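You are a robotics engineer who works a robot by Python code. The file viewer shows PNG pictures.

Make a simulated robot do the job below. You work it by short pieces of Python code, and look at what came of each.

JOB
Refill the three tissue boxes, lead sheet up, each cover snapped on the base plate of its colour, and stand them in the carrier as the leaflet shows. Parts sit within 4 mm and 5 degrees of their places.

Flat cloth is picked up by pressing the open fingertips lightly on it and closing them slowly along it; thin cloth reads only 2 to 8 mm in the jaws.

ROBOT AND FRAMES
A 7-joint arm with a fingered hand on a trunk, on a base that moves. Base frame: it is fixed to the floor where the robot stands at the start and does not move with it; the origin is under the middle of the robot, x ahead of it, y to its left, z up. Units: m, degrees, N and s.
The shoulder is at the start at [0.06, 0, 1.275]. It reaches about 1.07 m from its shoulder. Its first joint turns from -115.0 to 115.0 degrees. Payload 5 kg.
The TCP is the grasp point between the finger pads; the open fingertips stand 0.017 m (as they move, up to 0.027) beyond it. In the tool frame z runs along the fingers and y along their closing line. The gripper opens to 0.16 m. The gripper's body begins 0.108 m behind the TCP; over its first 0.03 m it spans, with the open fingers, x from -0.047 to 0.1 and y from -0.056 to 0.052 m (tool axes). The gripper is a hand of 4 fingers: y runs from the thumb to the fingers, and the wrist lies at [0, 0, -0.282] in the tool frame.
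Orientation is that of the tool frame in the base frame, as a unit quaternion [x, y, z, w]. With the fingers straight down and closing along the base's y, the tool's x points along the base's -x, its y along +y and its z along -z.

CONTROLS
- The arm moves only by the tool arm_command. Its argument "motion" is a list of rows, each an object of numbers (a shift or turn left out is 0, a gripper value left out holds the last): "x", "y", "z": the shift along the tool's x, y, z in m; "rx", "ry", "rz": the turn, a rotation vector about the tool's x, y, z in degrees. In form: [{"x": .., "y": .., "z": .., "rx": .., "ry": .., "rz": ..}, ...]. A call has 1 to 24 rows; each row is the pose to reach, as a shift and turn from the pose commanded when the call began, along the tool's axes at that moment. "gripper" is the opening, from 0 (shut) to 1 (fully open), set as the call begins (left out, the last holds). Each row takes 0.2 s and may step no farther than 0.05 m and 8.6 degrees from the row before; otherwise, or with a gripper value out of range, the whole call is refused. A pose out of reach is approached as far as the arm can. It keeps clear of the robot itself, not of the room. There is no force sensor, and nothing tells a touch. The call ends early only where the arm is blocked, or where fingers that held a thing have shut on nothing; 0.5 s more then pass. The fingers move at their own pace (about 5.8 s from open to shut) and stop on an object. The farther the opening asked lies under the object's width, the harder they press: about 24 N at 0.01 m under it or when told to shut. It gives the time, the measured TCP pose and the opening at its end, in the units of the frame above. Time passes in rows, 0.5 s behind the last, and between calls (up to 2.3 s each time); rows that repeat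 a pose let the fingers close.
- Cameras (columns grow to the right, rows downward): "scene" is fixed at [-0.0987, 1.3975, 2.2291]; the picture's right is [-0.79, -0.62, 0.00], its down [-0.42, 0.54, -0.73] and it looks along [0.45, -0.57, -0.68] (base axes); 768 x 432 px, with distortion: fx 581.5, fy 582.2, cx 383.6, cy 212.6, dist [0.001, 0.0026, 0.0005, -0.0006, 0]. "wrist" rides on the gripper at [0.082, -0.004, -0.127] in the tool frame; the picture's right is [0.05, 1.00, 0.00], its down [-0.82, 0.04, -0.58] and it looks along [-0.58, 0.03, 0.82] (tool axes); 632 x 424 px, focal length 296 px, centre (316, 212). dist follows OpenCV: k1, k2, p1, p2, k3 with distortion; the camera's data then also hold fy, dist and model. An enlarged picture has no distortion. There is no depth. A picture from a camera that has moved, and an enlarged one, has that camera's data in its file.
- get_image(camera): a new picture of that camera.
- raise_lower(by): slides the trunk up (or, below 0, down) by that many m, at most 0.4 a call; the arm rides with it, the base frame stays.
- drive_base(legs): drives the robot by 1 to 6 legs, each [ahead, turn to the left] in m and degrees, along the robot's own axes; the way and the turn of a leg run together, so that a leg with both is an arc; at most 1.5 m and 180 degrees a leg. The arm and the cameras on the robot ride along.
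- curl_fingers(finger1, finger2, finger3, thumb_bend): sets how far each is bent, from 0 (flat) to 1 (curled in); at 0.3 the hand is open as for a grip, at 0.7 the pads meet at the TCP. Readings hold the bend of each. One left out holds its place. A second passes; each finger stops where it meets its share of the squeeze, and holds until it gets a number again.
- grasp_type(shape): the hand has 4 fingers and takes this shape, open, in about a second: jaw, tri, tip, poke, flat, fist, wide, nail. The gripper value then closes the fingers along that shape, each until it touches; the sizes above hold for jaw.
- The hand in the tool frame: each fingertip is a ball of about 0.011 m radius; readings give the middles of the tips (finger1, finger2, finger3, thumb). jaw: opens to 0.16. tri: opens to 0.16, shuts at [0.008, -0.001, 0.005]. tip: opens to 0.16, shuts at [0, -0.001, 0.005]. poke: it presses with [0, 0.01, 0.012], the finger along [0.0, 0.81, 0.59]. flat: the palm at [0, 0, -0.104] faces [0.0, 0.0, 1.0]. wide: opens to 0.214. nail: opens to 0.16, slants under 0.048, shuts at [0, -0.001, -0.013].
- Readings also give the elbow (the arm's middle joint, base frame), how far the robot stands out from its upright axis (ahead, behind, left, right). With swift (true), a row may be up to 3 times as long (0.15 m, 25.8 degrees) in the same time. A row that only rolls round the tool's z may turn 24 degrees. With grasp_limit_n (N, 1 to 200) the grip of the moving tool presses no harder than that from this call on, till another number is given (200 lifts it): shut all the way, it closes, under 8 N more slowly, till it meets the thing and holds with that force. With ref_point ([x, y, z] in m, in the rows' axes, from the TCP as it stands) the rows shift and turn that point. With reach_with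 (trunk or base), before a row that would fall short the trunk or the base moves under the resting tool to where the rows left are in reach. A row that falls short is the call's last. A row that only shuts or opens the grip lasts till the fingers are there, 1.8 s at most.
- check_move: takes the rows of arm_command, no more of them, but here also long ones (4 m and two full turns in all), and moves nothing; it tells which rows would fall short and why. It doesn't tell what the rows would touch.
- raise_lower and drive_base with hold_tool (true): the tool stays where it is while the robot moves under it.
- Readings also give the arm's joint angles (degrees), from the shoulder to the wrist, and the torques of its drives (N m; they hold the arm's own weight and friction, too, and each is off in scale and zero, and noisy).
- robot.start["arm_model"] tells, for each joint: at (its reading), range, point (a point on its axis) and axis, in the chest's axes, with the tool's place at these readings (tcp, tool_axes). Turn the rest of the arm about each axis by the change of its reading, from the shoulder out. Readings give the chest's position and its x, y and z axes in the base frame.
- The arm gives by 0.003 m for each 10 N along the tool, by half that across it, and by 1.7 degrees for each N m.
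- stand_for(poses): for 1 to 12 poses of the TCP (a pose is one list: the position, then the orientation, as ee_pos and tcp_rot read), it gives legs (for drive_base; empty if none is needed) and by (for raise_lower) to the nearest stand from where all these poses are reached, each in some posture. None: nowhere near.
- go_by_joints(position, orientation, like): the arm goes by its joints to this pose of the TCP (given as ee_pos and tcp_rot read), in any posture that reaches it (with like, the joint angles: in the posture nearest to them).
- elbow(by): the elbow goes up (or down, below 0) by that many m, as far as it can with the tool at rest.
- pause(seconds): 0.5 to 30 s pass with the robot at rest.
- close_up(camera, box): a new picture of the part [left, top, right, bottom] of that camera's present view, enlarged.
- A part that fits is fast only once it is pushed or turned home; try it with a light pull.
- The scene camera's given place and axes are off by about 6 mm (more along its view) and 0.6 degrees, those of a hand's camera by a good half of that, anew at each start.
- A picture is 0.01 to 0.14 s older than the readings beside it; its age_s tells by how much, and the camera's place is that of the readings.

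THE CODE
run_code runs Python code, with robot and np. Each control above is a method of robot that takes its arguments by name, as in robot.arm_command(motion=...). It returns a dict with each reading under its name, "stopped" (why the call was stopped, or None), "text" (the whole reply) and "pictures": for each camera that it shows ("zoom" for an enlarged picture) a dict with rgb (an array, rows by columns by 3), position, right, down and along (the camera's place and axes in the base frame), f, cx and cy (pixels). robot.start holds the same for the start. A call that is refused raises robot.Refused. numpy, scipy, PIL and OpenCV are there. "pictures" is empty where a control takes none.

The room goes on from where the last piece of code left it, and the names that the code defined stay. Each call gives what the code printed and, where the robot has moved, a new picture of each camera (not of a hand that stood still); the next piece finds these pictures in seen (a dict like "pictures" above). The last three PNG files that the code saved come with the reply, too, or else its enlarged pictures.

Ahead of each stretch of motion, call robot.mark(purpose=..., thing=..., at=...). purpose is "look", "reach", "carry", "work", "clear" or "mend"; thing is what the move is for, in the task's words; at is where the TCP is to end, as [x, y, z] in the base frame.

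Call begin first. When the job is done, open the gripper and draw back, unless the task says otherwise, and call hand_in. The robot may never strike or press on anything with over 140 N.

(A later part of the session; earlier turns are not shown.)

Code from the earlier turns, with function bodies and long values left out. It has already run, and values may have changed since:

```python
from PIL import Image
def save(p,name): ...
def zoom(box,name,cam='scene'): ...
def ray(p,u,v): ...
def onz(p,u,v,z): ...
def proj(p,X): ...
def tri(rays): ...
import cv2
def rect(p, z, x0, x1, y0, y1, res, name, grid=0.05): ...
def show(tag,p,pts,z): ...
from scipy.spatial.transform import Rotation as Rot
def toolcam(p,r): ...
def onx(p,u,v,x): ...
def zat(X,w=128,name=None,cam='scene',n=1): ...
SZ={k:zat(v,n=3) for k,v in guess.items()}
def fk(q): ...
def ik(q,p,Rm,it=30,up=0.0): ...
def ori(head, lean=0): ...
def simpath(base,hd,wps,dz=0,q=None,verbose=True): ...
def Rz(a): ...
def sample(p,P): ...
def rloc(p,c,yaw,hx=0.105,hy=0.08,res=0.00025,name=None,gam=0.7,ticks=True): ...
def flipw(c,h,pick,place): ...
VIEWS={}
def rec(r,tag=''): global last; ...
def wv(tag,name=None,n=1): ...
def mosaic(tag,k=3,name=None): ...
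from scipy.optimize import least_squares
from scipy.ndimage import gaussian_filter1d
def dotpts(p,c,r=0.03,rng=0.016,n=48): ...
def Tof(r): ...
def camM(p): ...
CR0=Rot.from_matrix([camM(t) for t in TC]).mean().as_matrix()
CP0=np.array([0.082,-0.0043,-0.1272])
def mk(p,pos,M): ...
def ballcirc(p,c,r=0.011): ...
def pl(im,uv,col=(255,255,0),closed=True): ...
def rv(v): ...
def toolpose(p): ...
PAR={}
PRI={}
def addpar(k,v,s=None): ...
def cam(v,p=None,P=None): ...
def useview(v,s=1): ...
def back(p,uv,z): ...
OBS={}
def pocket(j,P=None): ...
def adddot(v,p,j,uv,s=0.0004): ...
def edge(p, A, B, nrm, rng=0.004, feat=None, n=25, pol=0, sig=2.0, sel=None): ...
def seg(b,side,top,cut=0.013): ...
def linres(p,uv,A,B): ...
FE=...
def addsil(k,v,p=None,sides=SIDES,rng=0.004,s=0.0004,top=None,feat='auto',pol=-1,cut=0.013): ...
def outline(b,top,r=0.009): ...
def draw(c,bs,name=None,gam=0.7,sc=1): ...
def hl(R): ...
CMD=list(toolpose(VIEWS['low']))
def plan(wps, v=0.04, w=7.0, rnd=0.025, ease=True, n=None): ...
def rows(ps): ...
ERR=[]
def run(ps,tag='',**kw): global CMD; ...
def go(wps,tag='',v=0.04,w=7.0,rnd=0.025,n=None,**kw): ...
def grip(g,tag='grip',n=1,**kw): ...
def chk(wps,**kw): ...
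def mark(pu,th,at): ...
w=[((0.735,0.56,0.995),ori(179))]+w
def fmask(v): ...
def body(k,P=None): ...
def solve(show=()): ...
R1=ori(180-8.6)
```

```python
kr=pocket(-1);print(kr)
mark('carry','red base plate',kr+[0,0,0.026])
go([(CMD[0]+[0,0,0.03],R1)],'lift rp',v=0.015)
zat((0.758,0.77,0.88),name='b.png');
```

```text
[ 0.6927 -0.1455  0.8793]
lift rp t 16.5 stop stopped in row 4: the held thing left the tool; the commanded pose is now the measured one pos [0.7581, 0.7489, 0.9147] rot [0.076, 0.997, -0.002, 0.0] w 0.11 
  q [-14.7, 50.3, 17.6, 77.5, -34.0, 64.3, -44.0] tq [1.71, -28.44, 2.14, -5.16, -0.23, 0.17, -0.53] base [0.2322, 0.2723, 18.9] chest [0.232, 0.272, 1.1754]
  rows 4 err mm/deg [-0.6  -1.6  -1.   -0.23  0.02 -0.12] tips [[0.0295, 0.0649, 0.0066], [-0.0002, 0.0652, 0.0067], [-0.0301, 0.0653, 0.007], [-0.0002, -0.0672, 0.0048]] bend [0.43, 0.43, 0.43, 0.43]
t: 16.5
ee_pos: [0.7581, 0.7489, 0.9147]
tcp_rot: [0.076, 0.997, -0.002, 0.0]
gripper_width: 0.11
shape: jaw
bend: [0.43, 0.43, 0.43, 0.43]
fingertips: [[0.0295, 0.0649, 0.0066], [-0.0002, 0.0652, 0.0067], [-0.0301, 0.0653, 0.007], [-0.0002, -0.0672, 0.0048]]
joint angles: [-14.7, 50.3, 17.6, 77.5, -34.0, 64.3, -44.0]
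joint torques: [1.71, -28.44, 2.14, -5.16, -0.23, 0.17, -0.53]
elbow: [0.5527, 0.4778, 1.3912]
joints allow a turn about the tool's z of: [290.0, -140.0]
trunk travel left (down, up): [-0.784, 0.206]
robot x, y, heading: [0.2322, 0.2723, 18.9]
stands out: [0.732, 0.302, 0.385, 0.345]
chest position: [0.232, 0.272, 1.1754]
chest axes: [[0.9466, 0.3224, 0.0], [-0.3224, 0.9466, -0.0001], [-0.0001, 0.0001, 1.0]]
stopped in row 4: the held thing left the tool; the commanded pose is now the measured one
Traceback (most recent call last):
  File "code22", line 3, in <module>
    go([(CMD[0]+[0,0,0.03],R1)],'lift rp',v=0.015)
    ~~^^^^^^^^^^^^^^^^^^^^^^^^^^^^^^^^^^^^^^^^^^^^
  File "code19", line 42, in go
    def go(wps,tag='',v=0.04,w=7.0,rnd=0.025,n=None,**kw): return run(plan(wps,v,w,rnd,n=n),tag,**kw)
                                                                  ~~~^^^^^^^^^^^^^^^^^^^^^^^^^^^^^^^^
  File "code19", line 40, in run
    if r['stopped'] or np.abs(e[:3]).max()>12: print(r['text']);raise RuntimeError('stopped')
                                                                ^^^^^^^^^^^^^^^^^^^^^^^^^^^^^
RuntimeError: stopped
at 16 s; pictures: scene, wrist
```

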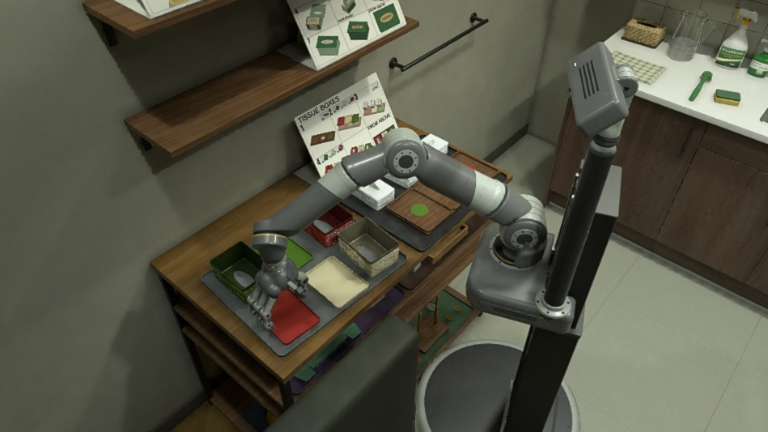

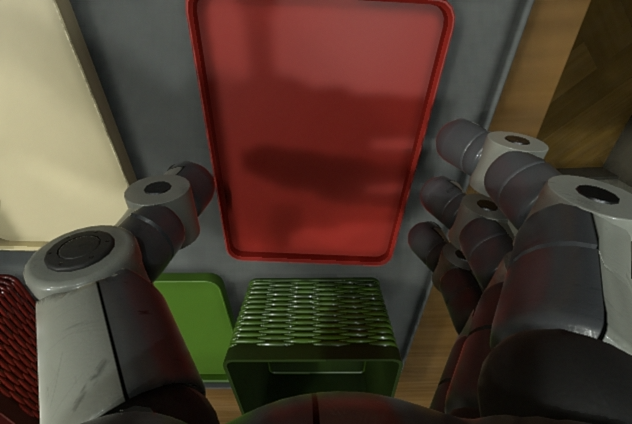

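```python
p=mosaic('slip');useview('slip');fmask('slip');fmask('grp')
addpar('rp2',PAR['rp']+[0,-0.002,0],[0.01,0.01,3]);addpar('rp3',PAR['rp']+[0,-0.002,0],[0.01,0.01,3])
addsil('rp2','grp',s=0.0003,sides=['+x','+y','-y']);addsil('rp3','slip',s=0.0003,sides=['+x','+y','-y'])
for v in('grp','slip'):
    addsil('cp',v,s=0.0003,sides=['+y']);addsil('gp',v,s=0.0005,sides=['-x'])
    addsil('cp',v,s=0.0003,sides=['+y'],top=1,feat=FE['l'],rng=0.003)
addsil('cp','hrp',s=0.0003,sides=['+y'],top=1,feat=FE['l'],rng=0.003)
solve(['W','T','DP','drp','dcp','rp','rp2','rp3','cp','K','vgrp','vslip'])
draw(cam('slip'),['rp3','cp','gp'],'a.png',sc=0.6)
c=cam('grp');im=draw(c,['rp2'],gam=0.55);t,R=VIEWS['grp']['TP'];t=t+PAR['vgrp'][:3]
for x,r_ in zip(VIEWS['grp']['r']['fingertips'],(0.011,0.011,0.011,0.013)): pl(im,ballcirc(c,t+R@x,r_),(0,255,0))
Image.fromarray(np.hstack([im[300:900,250:750],im[300:900,1150:1750]])).save('b.png')
zat((0.758,0.80,0.91),w=64,name='c.png');
```

```text
rp2 grp [('+x', 1, 0.38, -1.1), ('+y', 1, 0.52, -1.2), ('-y', 1, 0.52, 0.9)]
rp3 slip [('+x', 1, 0.34, -0.2), ('+y', 1, 0.46, -2.4), ('-y', 1, 0.49, 2.4)]
cp grp [('+y', 0, 0.19, 1.0)]
gp grp [('-x', 0, 0.21, 1.0)]
cp grp [('+y', 1, 0.43, 1.1)]
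cp slip [('+y', 0, 0.18, -0.6)]
gp slip [('-x', 0, 0.2, 0.4)]
cp slip [('+y', 1, 0.41, -0.5)]
cp hrp [('+y', 1, 0.37, -0.2)]
W [-0.0017 -0.0012 -0.0012  0.005  -0.0004 -0.0002] +- [0.0008 0.0008 0.001  0.0014 0.0015 0.0011]
T [0.8669] +- [0.0012]
DP [0.1728 0.1273 0.0097] +- [0.0009 0.0008 0.0003]
drp [-0.0008 -0.0005  0.0001] +- [0.0009 0.0008 0.0002]
dcp [ 0.0004  0.0005 -0.    ] +- [0.0009 0.0009 0.0002]
rp [ 0.7583  0.7507 -8.5383] +- [0.0008 0.0008 0.1132]
rp2 [ 0.7578  0.7471 -8.4178] +- [0.001  0.0008 0.1491]
rp3 [ 0.758   0.7467 -8.5046] +- [0.0009 0.0008 0.1455]
cp [ 0.7277  0.5649 -6.6058] +- [0.0008 0.0008 0.1327]
K [ 0.7007  0.0003  0.8792 -3.1356  0.146   0.0301] +- [0.0008 0.0008 0.001  0.0595 0.0002 0.    ]
vgrp [ 0.     -0.0005  0.0003 -0.0003  0.      0.0001] +- [0.0004 0.0004 0.0004 0.001  0.001  0.001 ]
vslip [ 0.0001  0.0004 -0.0002  0.0002 -0.0001 -0.    ] +- [0.0004 0.0004 0.0004 0.001  0.001  0.001 ]
bad {'rp|S|+y0': 2.0}
at 16 s; pictures: a.png, b.png, c.png
```

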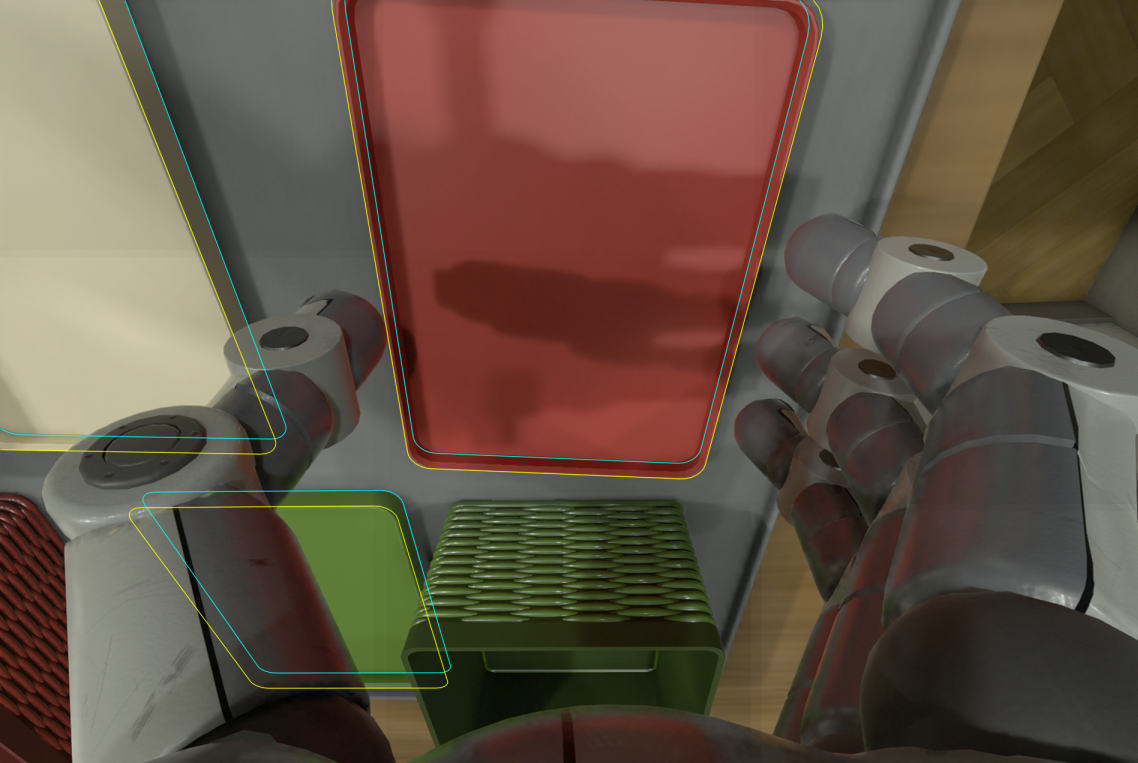

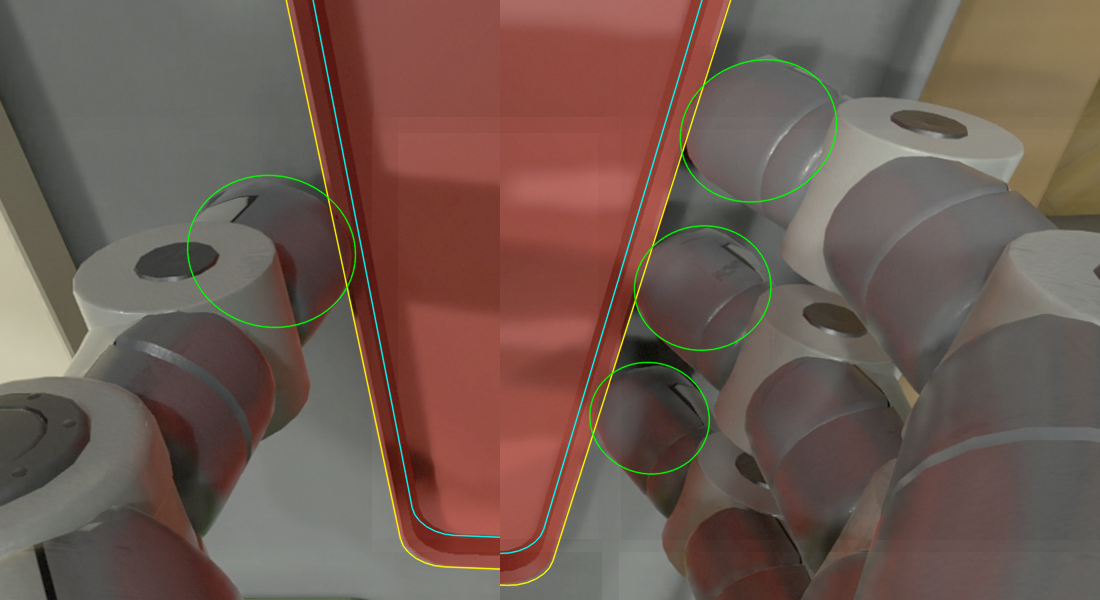

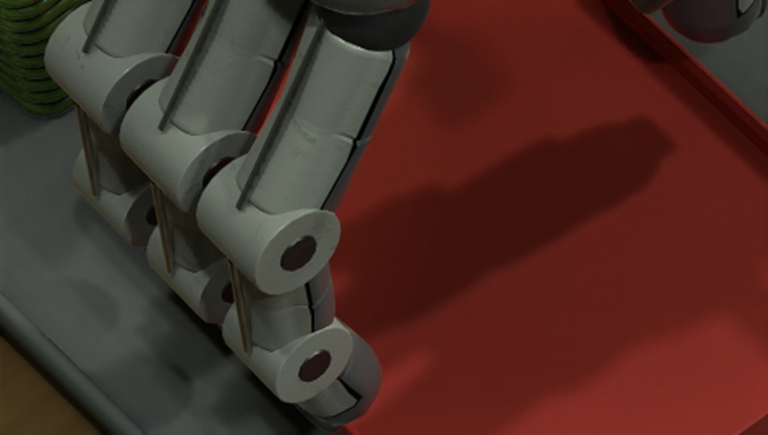

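```python
def vpose(v):
    cam(v);t,R=VIEWS[v]['TP'];d=PAR.get('v'+v,np.zeros(6));return t+d[:3],rv(d[3:])@R
def sync(v,a=0.6):
    t,R=vpose(v);d=Rot.from_matrix(R@CMD[1].T).as_rotvec();print('sync',((t-CMD[0])*1000).round(1),np.degrees(d).round(2))
    CMD[0]=CMD[0]+a*(t-CMD[0]);CMD[1]=rv(a*d)@CMD[1]
sync('slip',1.0)
mark('mend','red base plate',(0.758,0.7467,0.883))
R1=ori(180-8.5)
go([((0.758,0.7467,0.883),R1)],'down rp',v=0.008,gripper=0.138/0.16)
p=mosaic('d2');useview('d2',2);fmask('d2')
addsil('rp3','d2',s=0.0003,sides=['+x','+y','-y']);addsil('cp','d2',s=0.0003,sides=['+y']);addsil('cp','d2',s=0.0003,sides=['+y'],top=1,feat=FE['l'],rng=0.003);addsil('gp','d2',s=0.0005,sides=['-x'])
solve(['T','vd2']);print(vpose('d2')[0])
draw(cam('d2'),['rp3'],'a.png',sc=0.6);zat((0.745,0.81,0.88),w=64,name='b.png');
```

```text
sync [-0.2 -0.5 -1.2] [-0.18 -0.06 -0.12]
down rp t 17.9 stop None pos [0.7567, 0.7485, 0.8831] rot [0.076, 0.997, -0.003, -0.001] w 0.138 
  q [-14.8, 52.7, 17.1, 78.2, -33.7, 60.7, -42.4] tq [1.37, -29.96, 2.95, -4.36, -0.16, 0.17, -0.43] base [0.2322, 0.2723, 18.9] chest [0.2322, 0.2722, 1.1754]
  rows 6 err mm/deg [-1.3   1.8   0.1  -0.33  0.14 -0.22] tips [[0.0302, 0.0791, 0.0071], [0.0002, 0.0794, 0.0069], [-0.0294, 0.079, 0.007], [-0.0003, -0.0818, 0.0035]] bend [0.36, 0.36, 0.36, 0.36]
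rp3 d2 [('+x', 1, 0.35, 0.3), ('+y', 1, 0.45, 1.6), ('-y', 1, 0.51, -0.8)]
cp d2 [('+y', 0, 0.18, 0.2)]
cp d2 [('+y', 1, 0.42, 0.2)]
gp d2 [('-x', 0, 0.19, -0.2)]
T [0.867] +- [0.0012]
vd2 [ 0.0005 -0.001  -0.0007  0.0001 -0.0004 -0.0002] +- [0.0006 0.0004 0.0004 0.0018 0.0017 0.0016]
bad {'rp|S|+y0': 2.0}
[0.7573 0.7474 0.8828]
at 18 s; pictures: scene, wrist, a.png, b.png
```

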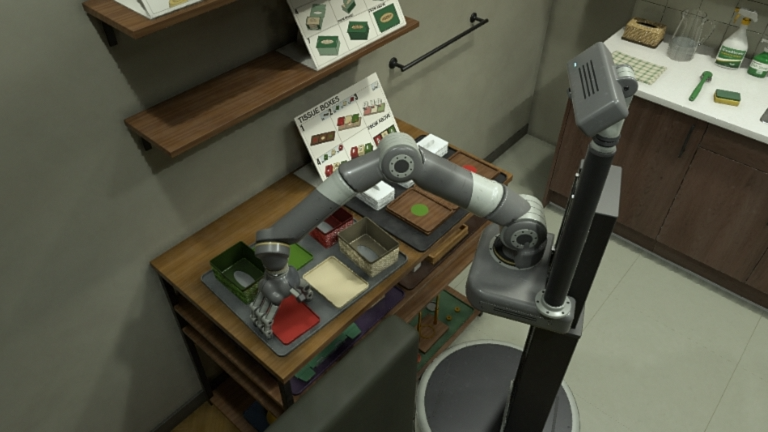

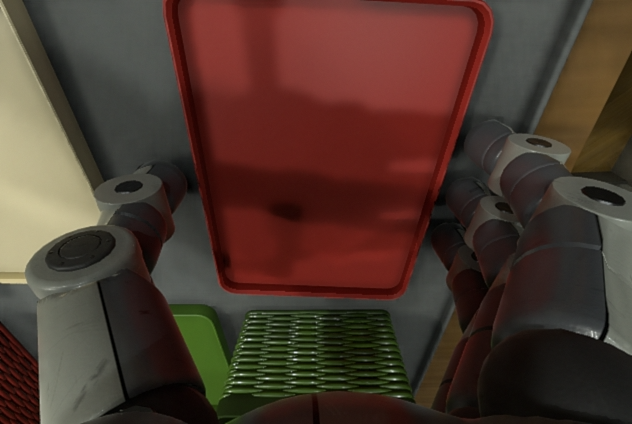

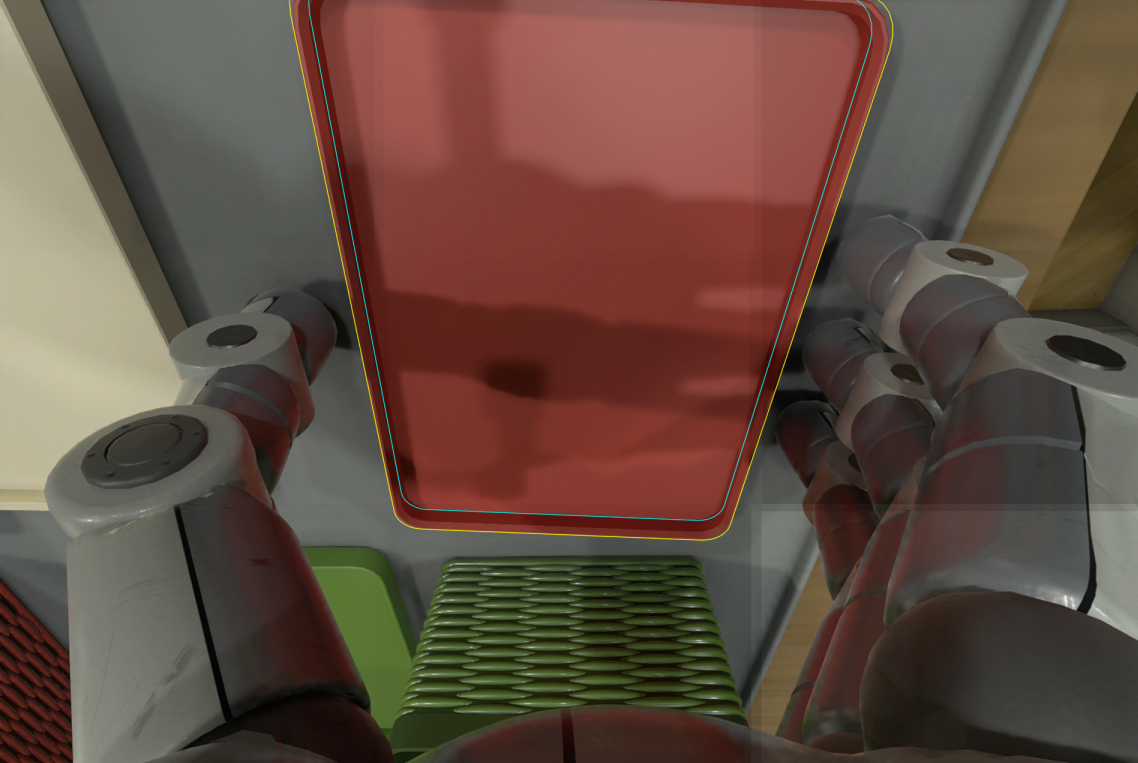

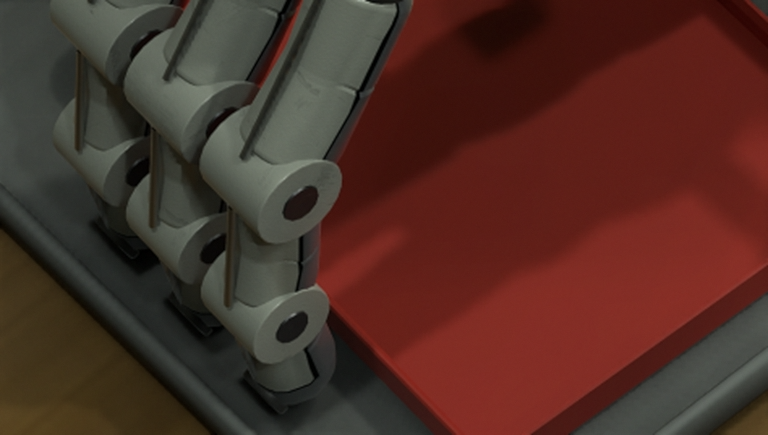

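```python
go([(CMD[0]+[0,0,-0.0015],R1)],'down rp',n=1)
p=mosaic('d3');useview('d3',2);fmask('d3')
addsil('rp3','d3',s=0.0003,sides=['+x','+y','-y']);addsil('cp','d3',s=0.0003,sides=['+y']);addsil('cp','d3',s=0.0003,sides=['+y'],top=1,feat=FE['l'],rng=0.003);addsil('gp','d3',s=0.0005,sides=['-x'])
solve(['T']);print(vpose('d3')[0])
zat((0.745,0.81,0.88),w=64,name='b.png');
```

```text
down rp t 18.4 stop None pos [0.7559, 0.7488, 0.8817] rot [0.076, 0.997, -0.002, -0.001] w 0.138 
  q [-14.9, 52.8, 17.1, 78.2, -33.7, 60.5, -42.4] tq [1.27, -30.32, 3.17, -4.68, -0.07, 0.17, -0.44] base [0.2322, 0.2723, 18.9] chest [0.2321, 0.2721, 1.1754]
  rows 1 err mm/deg [-2.1   2.1   0.2  -0.22  0.13 -0.22] tips [[0.0302, 0.0791, 0.0071], [0.0002, 0.0794, 0.0069], [-0.0294, 0.079, 0.007], [-0.0003, -0.0818, 0.0035]] bend [0.36, 0.36, 0.36, 0.36]
rp3 d3 [('+x', 1, 0.35, -1.2), ('+y', 1, 0.46, 0.7), ('-y', 1, 0.52, -1.0)]
cp d3 [('+y', 0, 0.19, 1.1)]
cp d3 [('+y', 1, 0.42, 1.2)]
gp d3 [('-x', 0, 0.2, 1.4)]
T [0.8669] +- [0.0012]
bad {'rp|S|+y0': 2.0}
[0.7569 0.7475 0.8818]
at 18 s; pictures: scene, wrist, b.png
```

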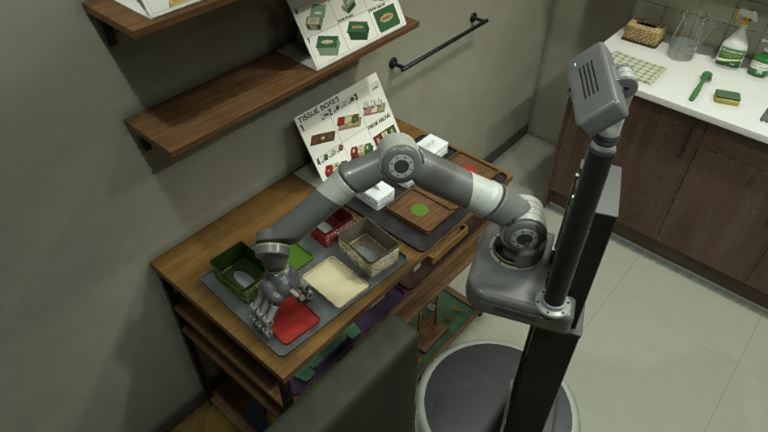

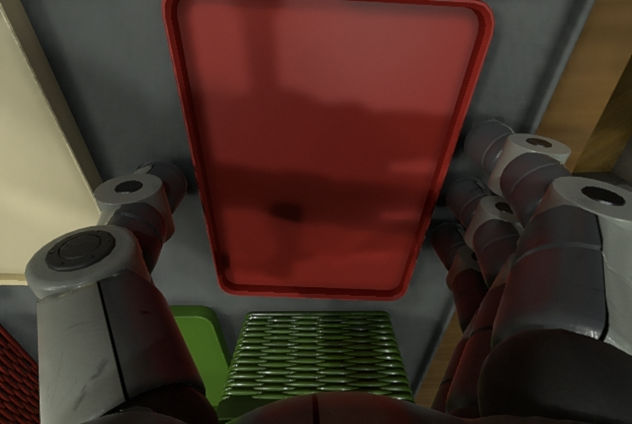

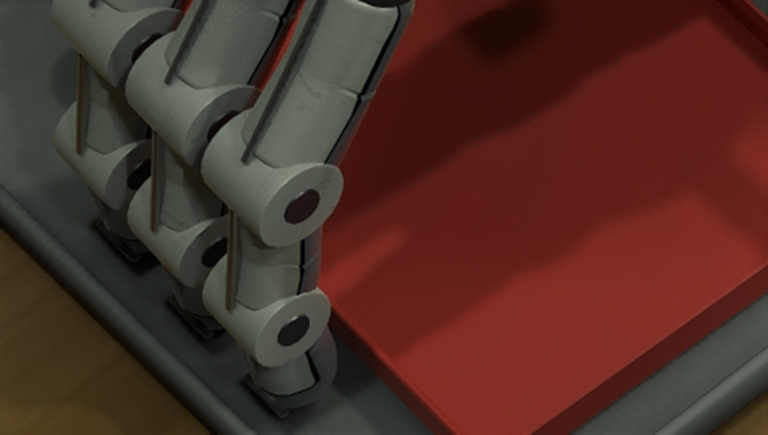

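```python
grip(0.11/0.16,grasp_limit_n=12)
zoom([100,100,580,300],'a.png','wrist');zat((0.745,0.81,0.88),w=64,name='b.png');
```

```text
grip t 19.7 stop None pos [0.7562, 0.7493, 0.8823] rot [0.076, 0.997, -0.003, -0.001] w 0.1248 
  q [-14.9, 52.8, 17.1, 78.2, -33.7, 60.7, -42.4] tq [1.55, -28.06, 3.27, -3.82, -0.12, 0.1, -0.38] base [0.2322, 0.2723, 18.9] chest [0.232, 0.2719, 1.1754]
  rows 1 err mm/deg [-1.8   2.6   0.8  -0.33  0.14 -0.22] tips [[0.0289, 0.0712, 0.0072], [0.0002, 0.0717, 0.0068], [-0.03, 0.0716, 0.0069], [0.0005, -0.0744, 0.0051]] bend [0.39, 0.39, 0.39, 0.39]
at 20 s; pictures: scene, wrist, a.png, b.png
```

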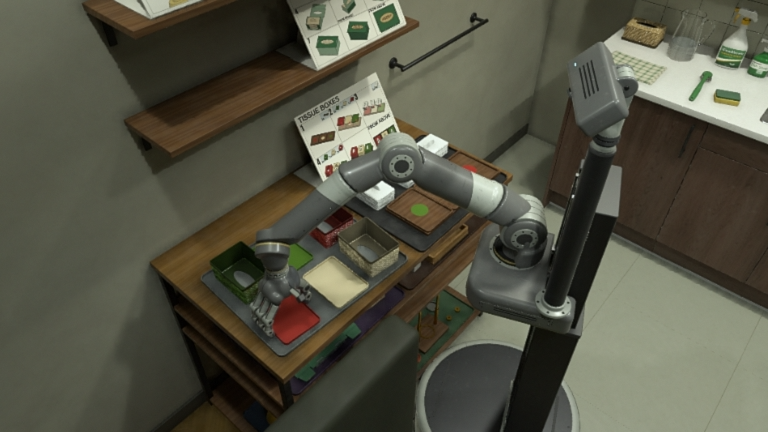

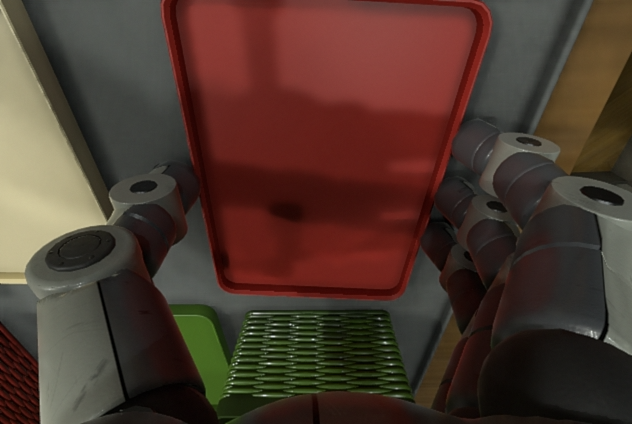

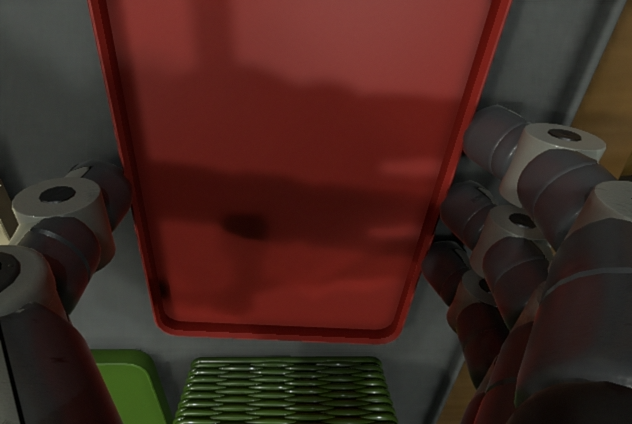

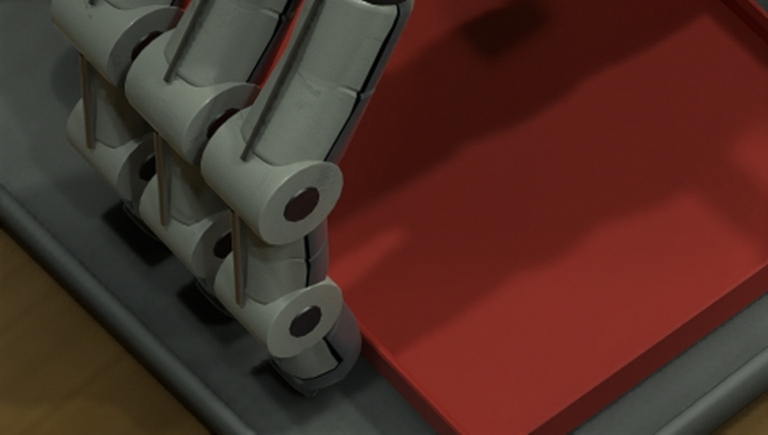

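```python
mark('carry','red base plate',kr+[0,0,0.024])
go([(CMD[0]+[0,0,0.025],R1)],'lift rp',v=0.01)
p=mosaic('lrp');useview('lrp');fmask('lrp')
t,R=vpose('lrp');addpar('rp4',[0.758,0.7467,-8.5,0.867+0.024],[0.01,0.01,3,0.01])
addsil('rp4','lrp',s=0.0003,sides=['+x','+y','-y']);SZ['lrp']=zat((0.758,0.76,0.89),n=2);addsil('rp4','S',SZ['lrp'],s=0.0005,sides=['-x'])
addsil('cp','lrp',s=0.0003,sides=['+y']);addsil('gp','lrp',s=0.0005,sides=['-x'])
solve(['rp4']);draw(cam('lrp'),['rp4'],'a.png',sc=0.6);draw(cam('S',SZ['lrp']),['rp4'],'b.png');
```

```text
lift rp t 21.1 stop None pos [0.7572, 0.7493, 0.9072] rot [0.076, 0.997, -0.002, -0.001] w 0.1241 
  q [-14.7, 50.6, 17.4, 78.1, -33.8, 63.3, -43.7] tq [0.62, -28.68, 2.69, -5.39, -0.25, 0.22, -0.51] base [0.2322, 0.2723, 18.9] chest [0.2322, 0.2721, 1.1754]
  rows 5 err mm/deg [-0.8   2.6   0.7  -0.22  0.13 -0.22] tips [[0.0289, 0.0712, 0.0072], [0.0002, 0.0717, 0.0068], [-0.03, 0.0716, 0.0069], [0.0005, -0.0744, 0.0051]] bend [0.39, 0.39, 0.39, 0.39]
rp4 lrp [('+x', 1, 0.38, 1.1), ('+y', 1, 0.52, 1.5), ('-y', 1, 0.53, -0.7)]
rp4 S [('-x', 0, 0.22, 0.0)]
cp lrp [('+y', 0, 0.17, 0.6)]
gp lrp [('-x', 0, 0.25, 0.1)]
rp4 [ 0.7578  0.7475 -8.5641  0.892 ] +- [0.0009 0.0008 0.1443 0.0012]
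bad {'rp|S|+y0': 2.0}
at 21 s; pictures: scene, wrist, a.png, b.png
```

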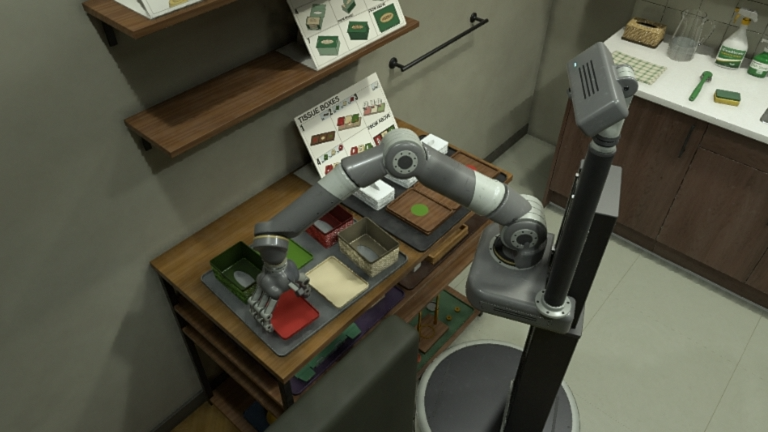

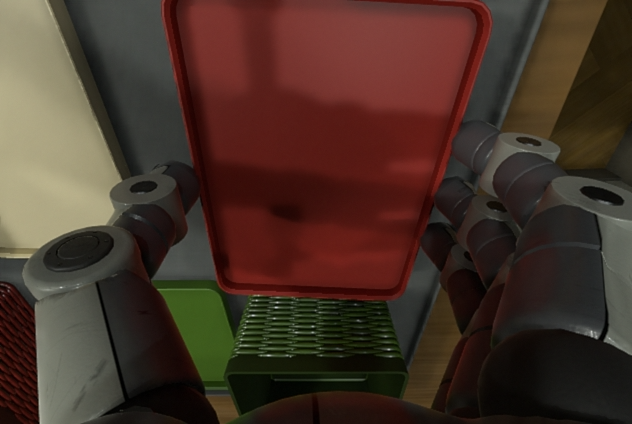

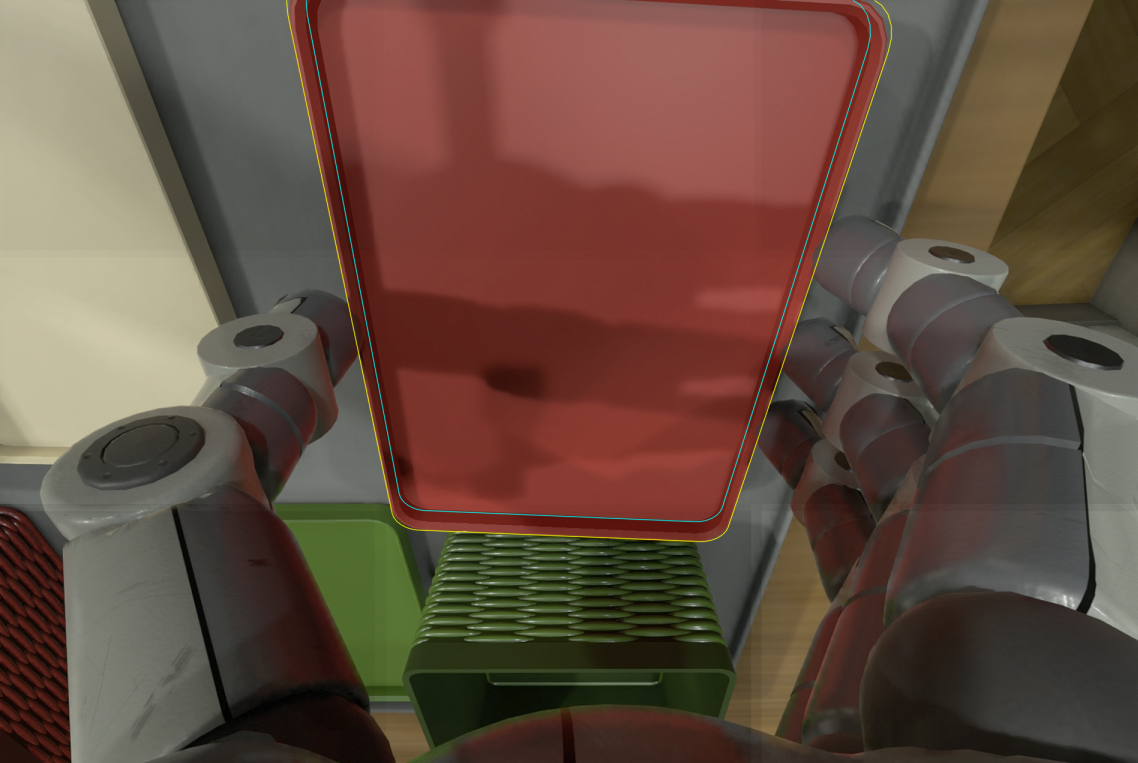

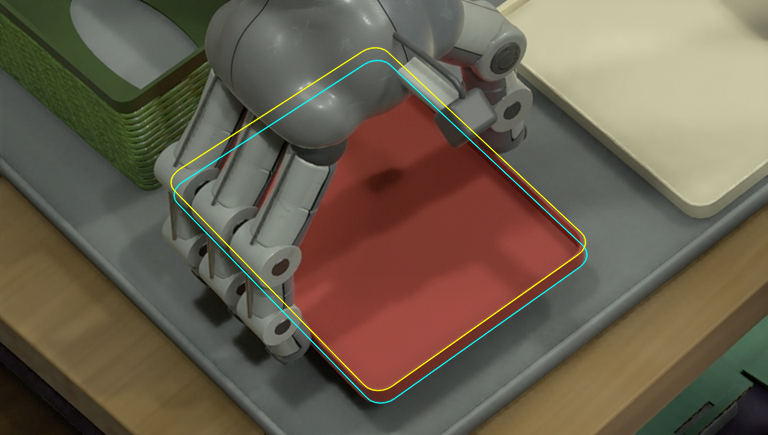

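```python
sync('lrp',0.7)
KY=PAR['K'][3];RK=ori(180+KY-0.1);kr=pocket(-1)
def at(p,z): return np.array([p[0],p[1],z])
go([((0.755,0.735,0.995),R1),((0.70,-0.06,0.995),RK),(at(kr,0.96),RK),(at(kr,0.918),RK)],'carry rp',v=0.047,rnd=0.03)
p=mosaic('hkr');useview('hkr');fmask('hkr');SZ['hkr']=zat(at(kr,0.88),n=2)
addpar('rp5',[kr[0],kr[1],KY,0.903],[0.01,0.01,3,0.01])
addsil('rp5','hkr',s=0.0003,sides=['+x','+y','-y']);addsil('rp5','S',SZ['hkr'],s=0.0005,sides=['-x'])
solve(['rp5']);print(pocket(-1))
addpar('DK',[0.189,0.1445,0.007],[0.002,0.002,0.001])
def kb(j,P=None):
    P=PAR if P is None else P
    return pocket(j,P),Rz(P['K'][3]),P['DK']
draw(cam('hkr'),['rp5',kb(-1),kb(0),'s3','s2'],'a.png');draw(cam('S',SZ['hkr']),['rp5',kb(-1)],'b.png');
```

```text
sync [-1.   1.9  0.9] [-0.26  0.05 -0.22]
carry rp t 26.3 stop None pos [0.6953, -0.1465, 0.9132] rot [0.029, 1.0, 0.002, -0.003] w 0.1241 
  q [68.6, 41.7, 3.8, 92.1, -18.0, 54.4, -145.6] tq [0.72, -26.17, 0.33, -4.36, 0.0, 0.1, -0.52] base [0.2322, 0.2723, 18.9] chest [0.2322, 0.2716, 1.1754]
  rows 24 err mm/deg [ 2.53 -0.91 -4.8   0.24  0.34 -0.09] tips [[0.0289, 0.0712, 0.0072], [0.0002, 0.0717, 0.0068], [-0.03, 0.0716, 0.0069], [0.0005, -0.0744, 0.0051]] bend [0.39, 0.39, 0.39, 0.39]
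rp5 hkr [('+x', 1, 0.32, -3.2), ('+y', 1, 0.08, -3.9), ('-y', 1, 0.56, -0.5)]
rp5 S [('-x', 0, 0.14, -0.1)]
rp5 [ 0.6953 -0.1472 -3.2253  0.8985] +- [0.001  0.0009 0.1399 0.0012]
bad {'rp|S|+y0': 2.0}
[ 0.6927 -0.1456  0.8792]
at 26 s; pictures: scene, wrist, a.png, b.png
```

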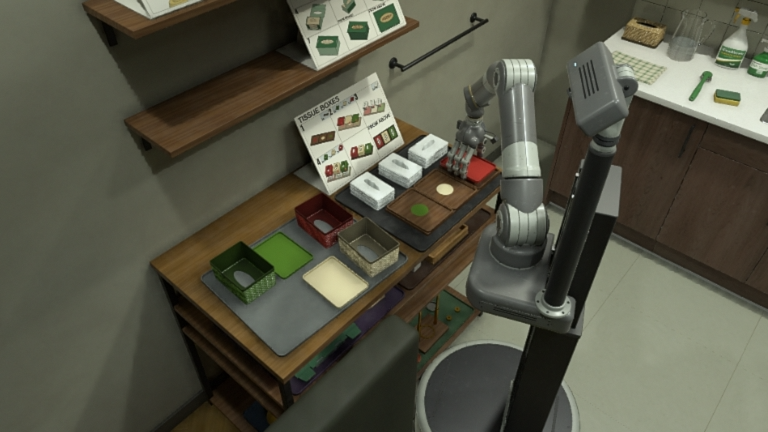

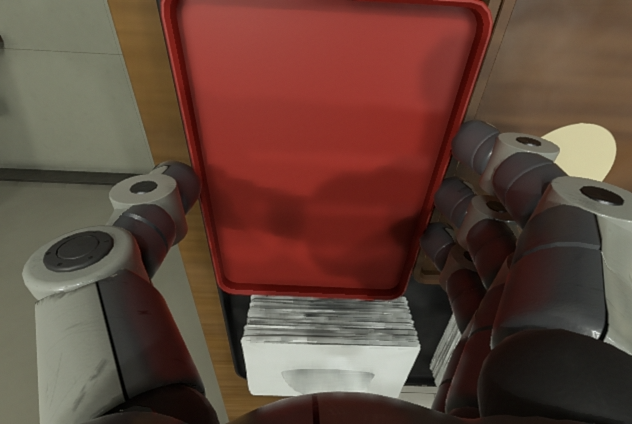

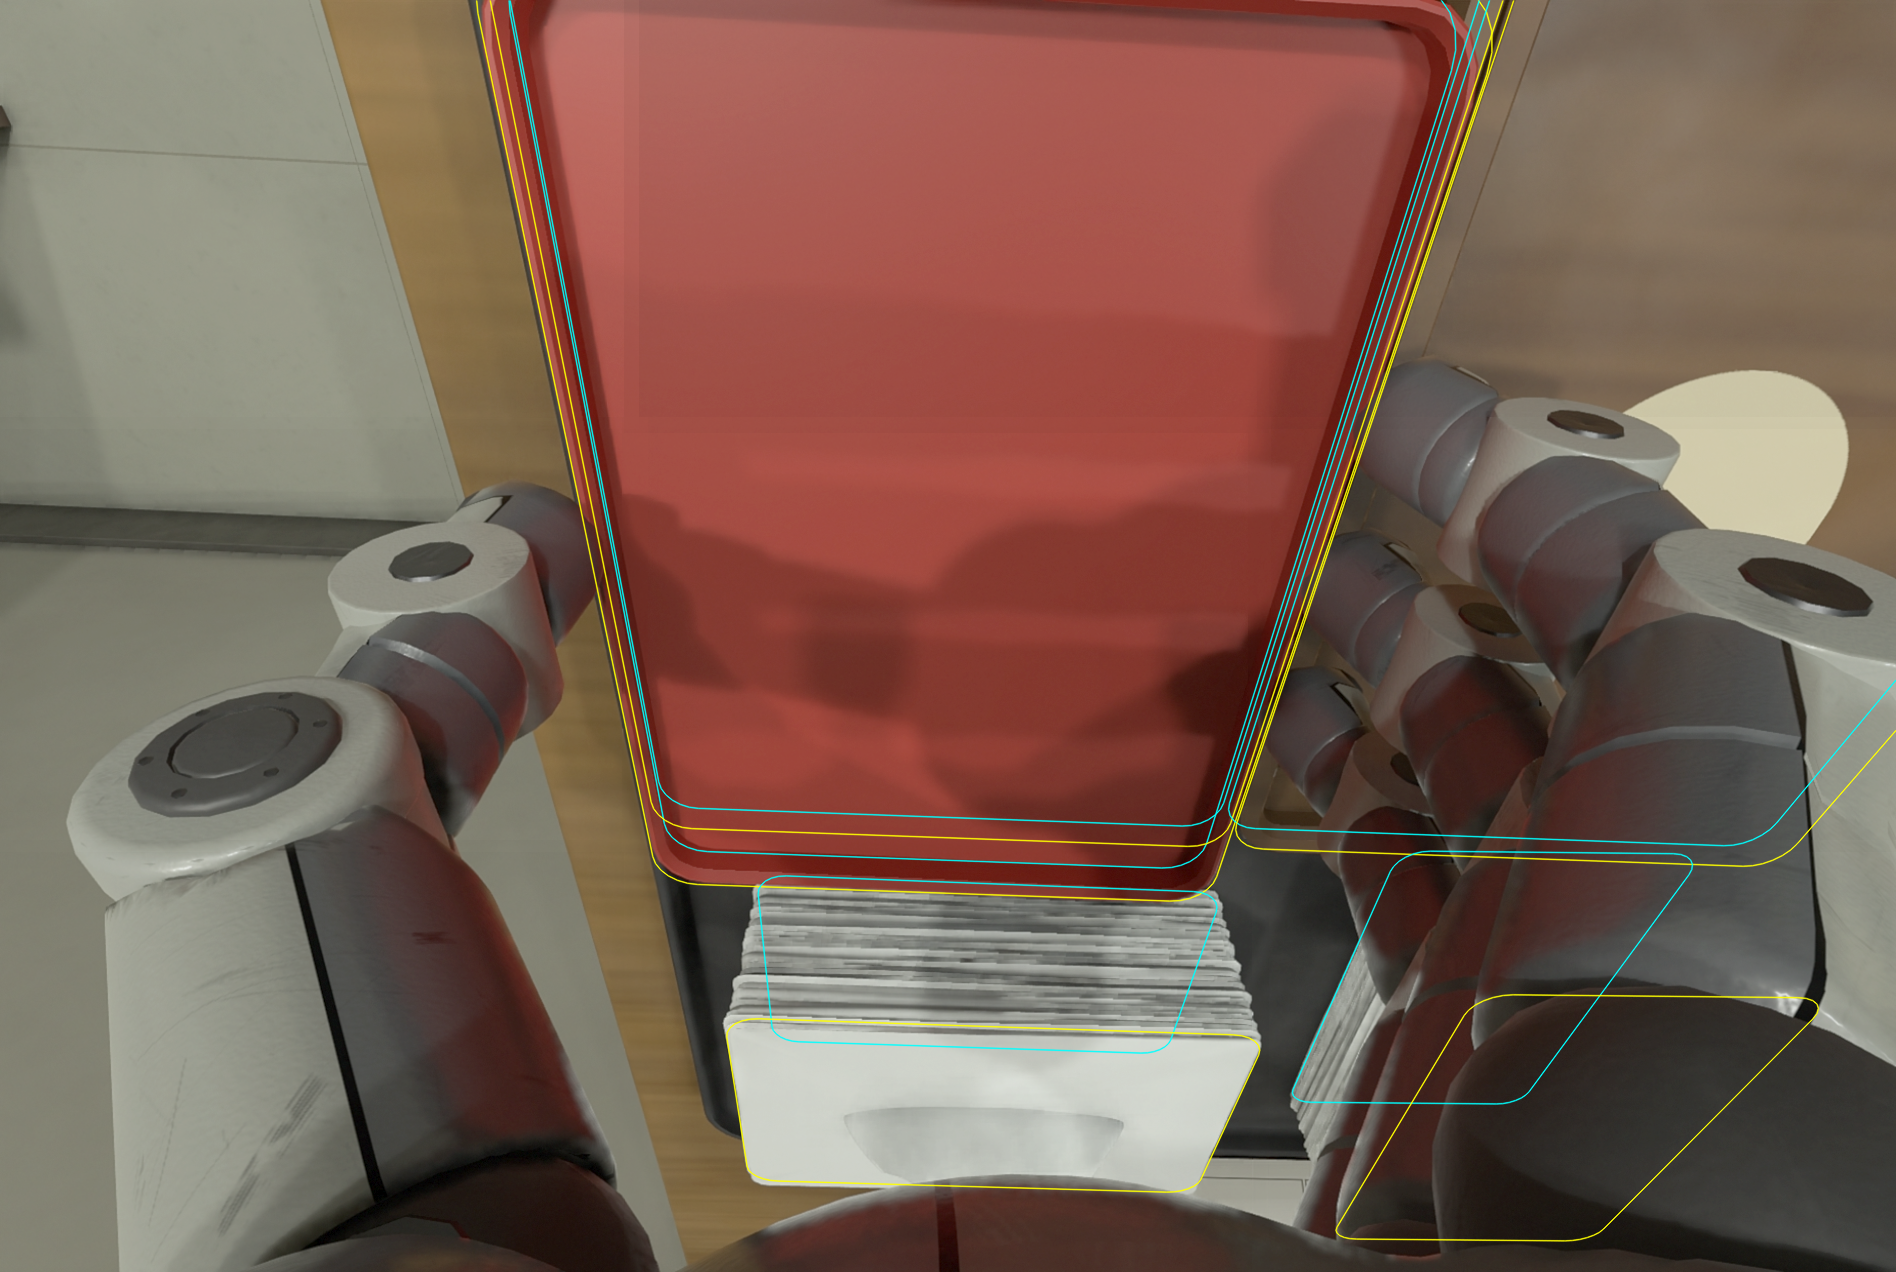

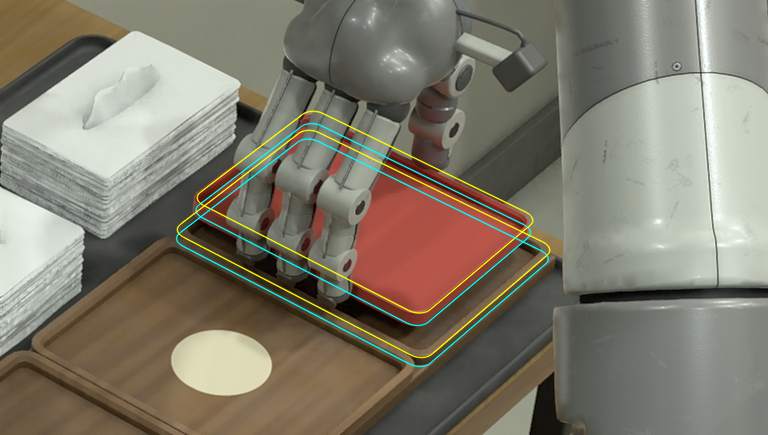

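```python
addsil('rp5','hkr',s=0.0003,sides=['+x','+y','-y']);addsil('rp5','S',SZ['hkr'],s=0.0005,sides=['-x','+x','+y'])
addsil('s3','hkr',s=0.001,sides=['+x','-x'])
def seedot(v,j,p=None,s=0.0004):
    c=cam(v,p);adddot(v,VIEWS[v] if p is None else p,j,dotpts(c,pocket(j),0.0301,rng=0.004),s)
seedot('hkr',0)
solve(['rp5','W','T','K']);print(pocket(-1),vpose('hkr')[0])
draw(cam('S',SZ['hkr']),['rp5',kb(-1)],'b.png',sc=2);draw(cam('S',SZ['kr']),[kb(-1),kb(0)],'a.png',sc=2);draw(cam('low'),[kb(1),kb(0)],'c.png',sc=0.7);
```

```text
rp5 hkr [('+x', 1, 0.34, -0.1), ('+y', 1, 0.37, -0.2), ('-y', 1, 0.57, 0.0)]
rp5 S [('-x', 0, 0.15, -0.1), ('+x', 1, 0.06, 1.8), ('+y', 0, 0.07, 3.3)]
s3 hkr [('+x', 1, 1.08, -0.3), ('-x', 1, 1.03, 0.0)]
[0.7006 0.0001 0.8792] 0.0305 24 0.00017
rp5 [ 0.6965 -0.1464 -3.2052  0.897 ] +- [0.0008 0.0008 0.1263 0.0011]
W [-0.0014 -0.0003 -0.0013  0.0067 -0.0005  0.0006] +- [0.0007 0.0007 0.001  0.0011 0.0012 0.001 ]
T [0.8664] +- [0.0011]
K [ 0.7001  0.0002  0.8794 -3.1651  0.1461  0.0301] +- [0.0007 0.0007 0.001  0.0511 0.0001 0.    ]
bad {'rp|S|+y0': 2.4, 'rp5|hkr|+x1': 1.8, 'rp5|S|+x1': 1.6}
[ 0.692  -0.1456  0.8794] [ 0.696  -0.1464  0.9128]
at 26 s; pictures: b.png, a.png, c.png
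```

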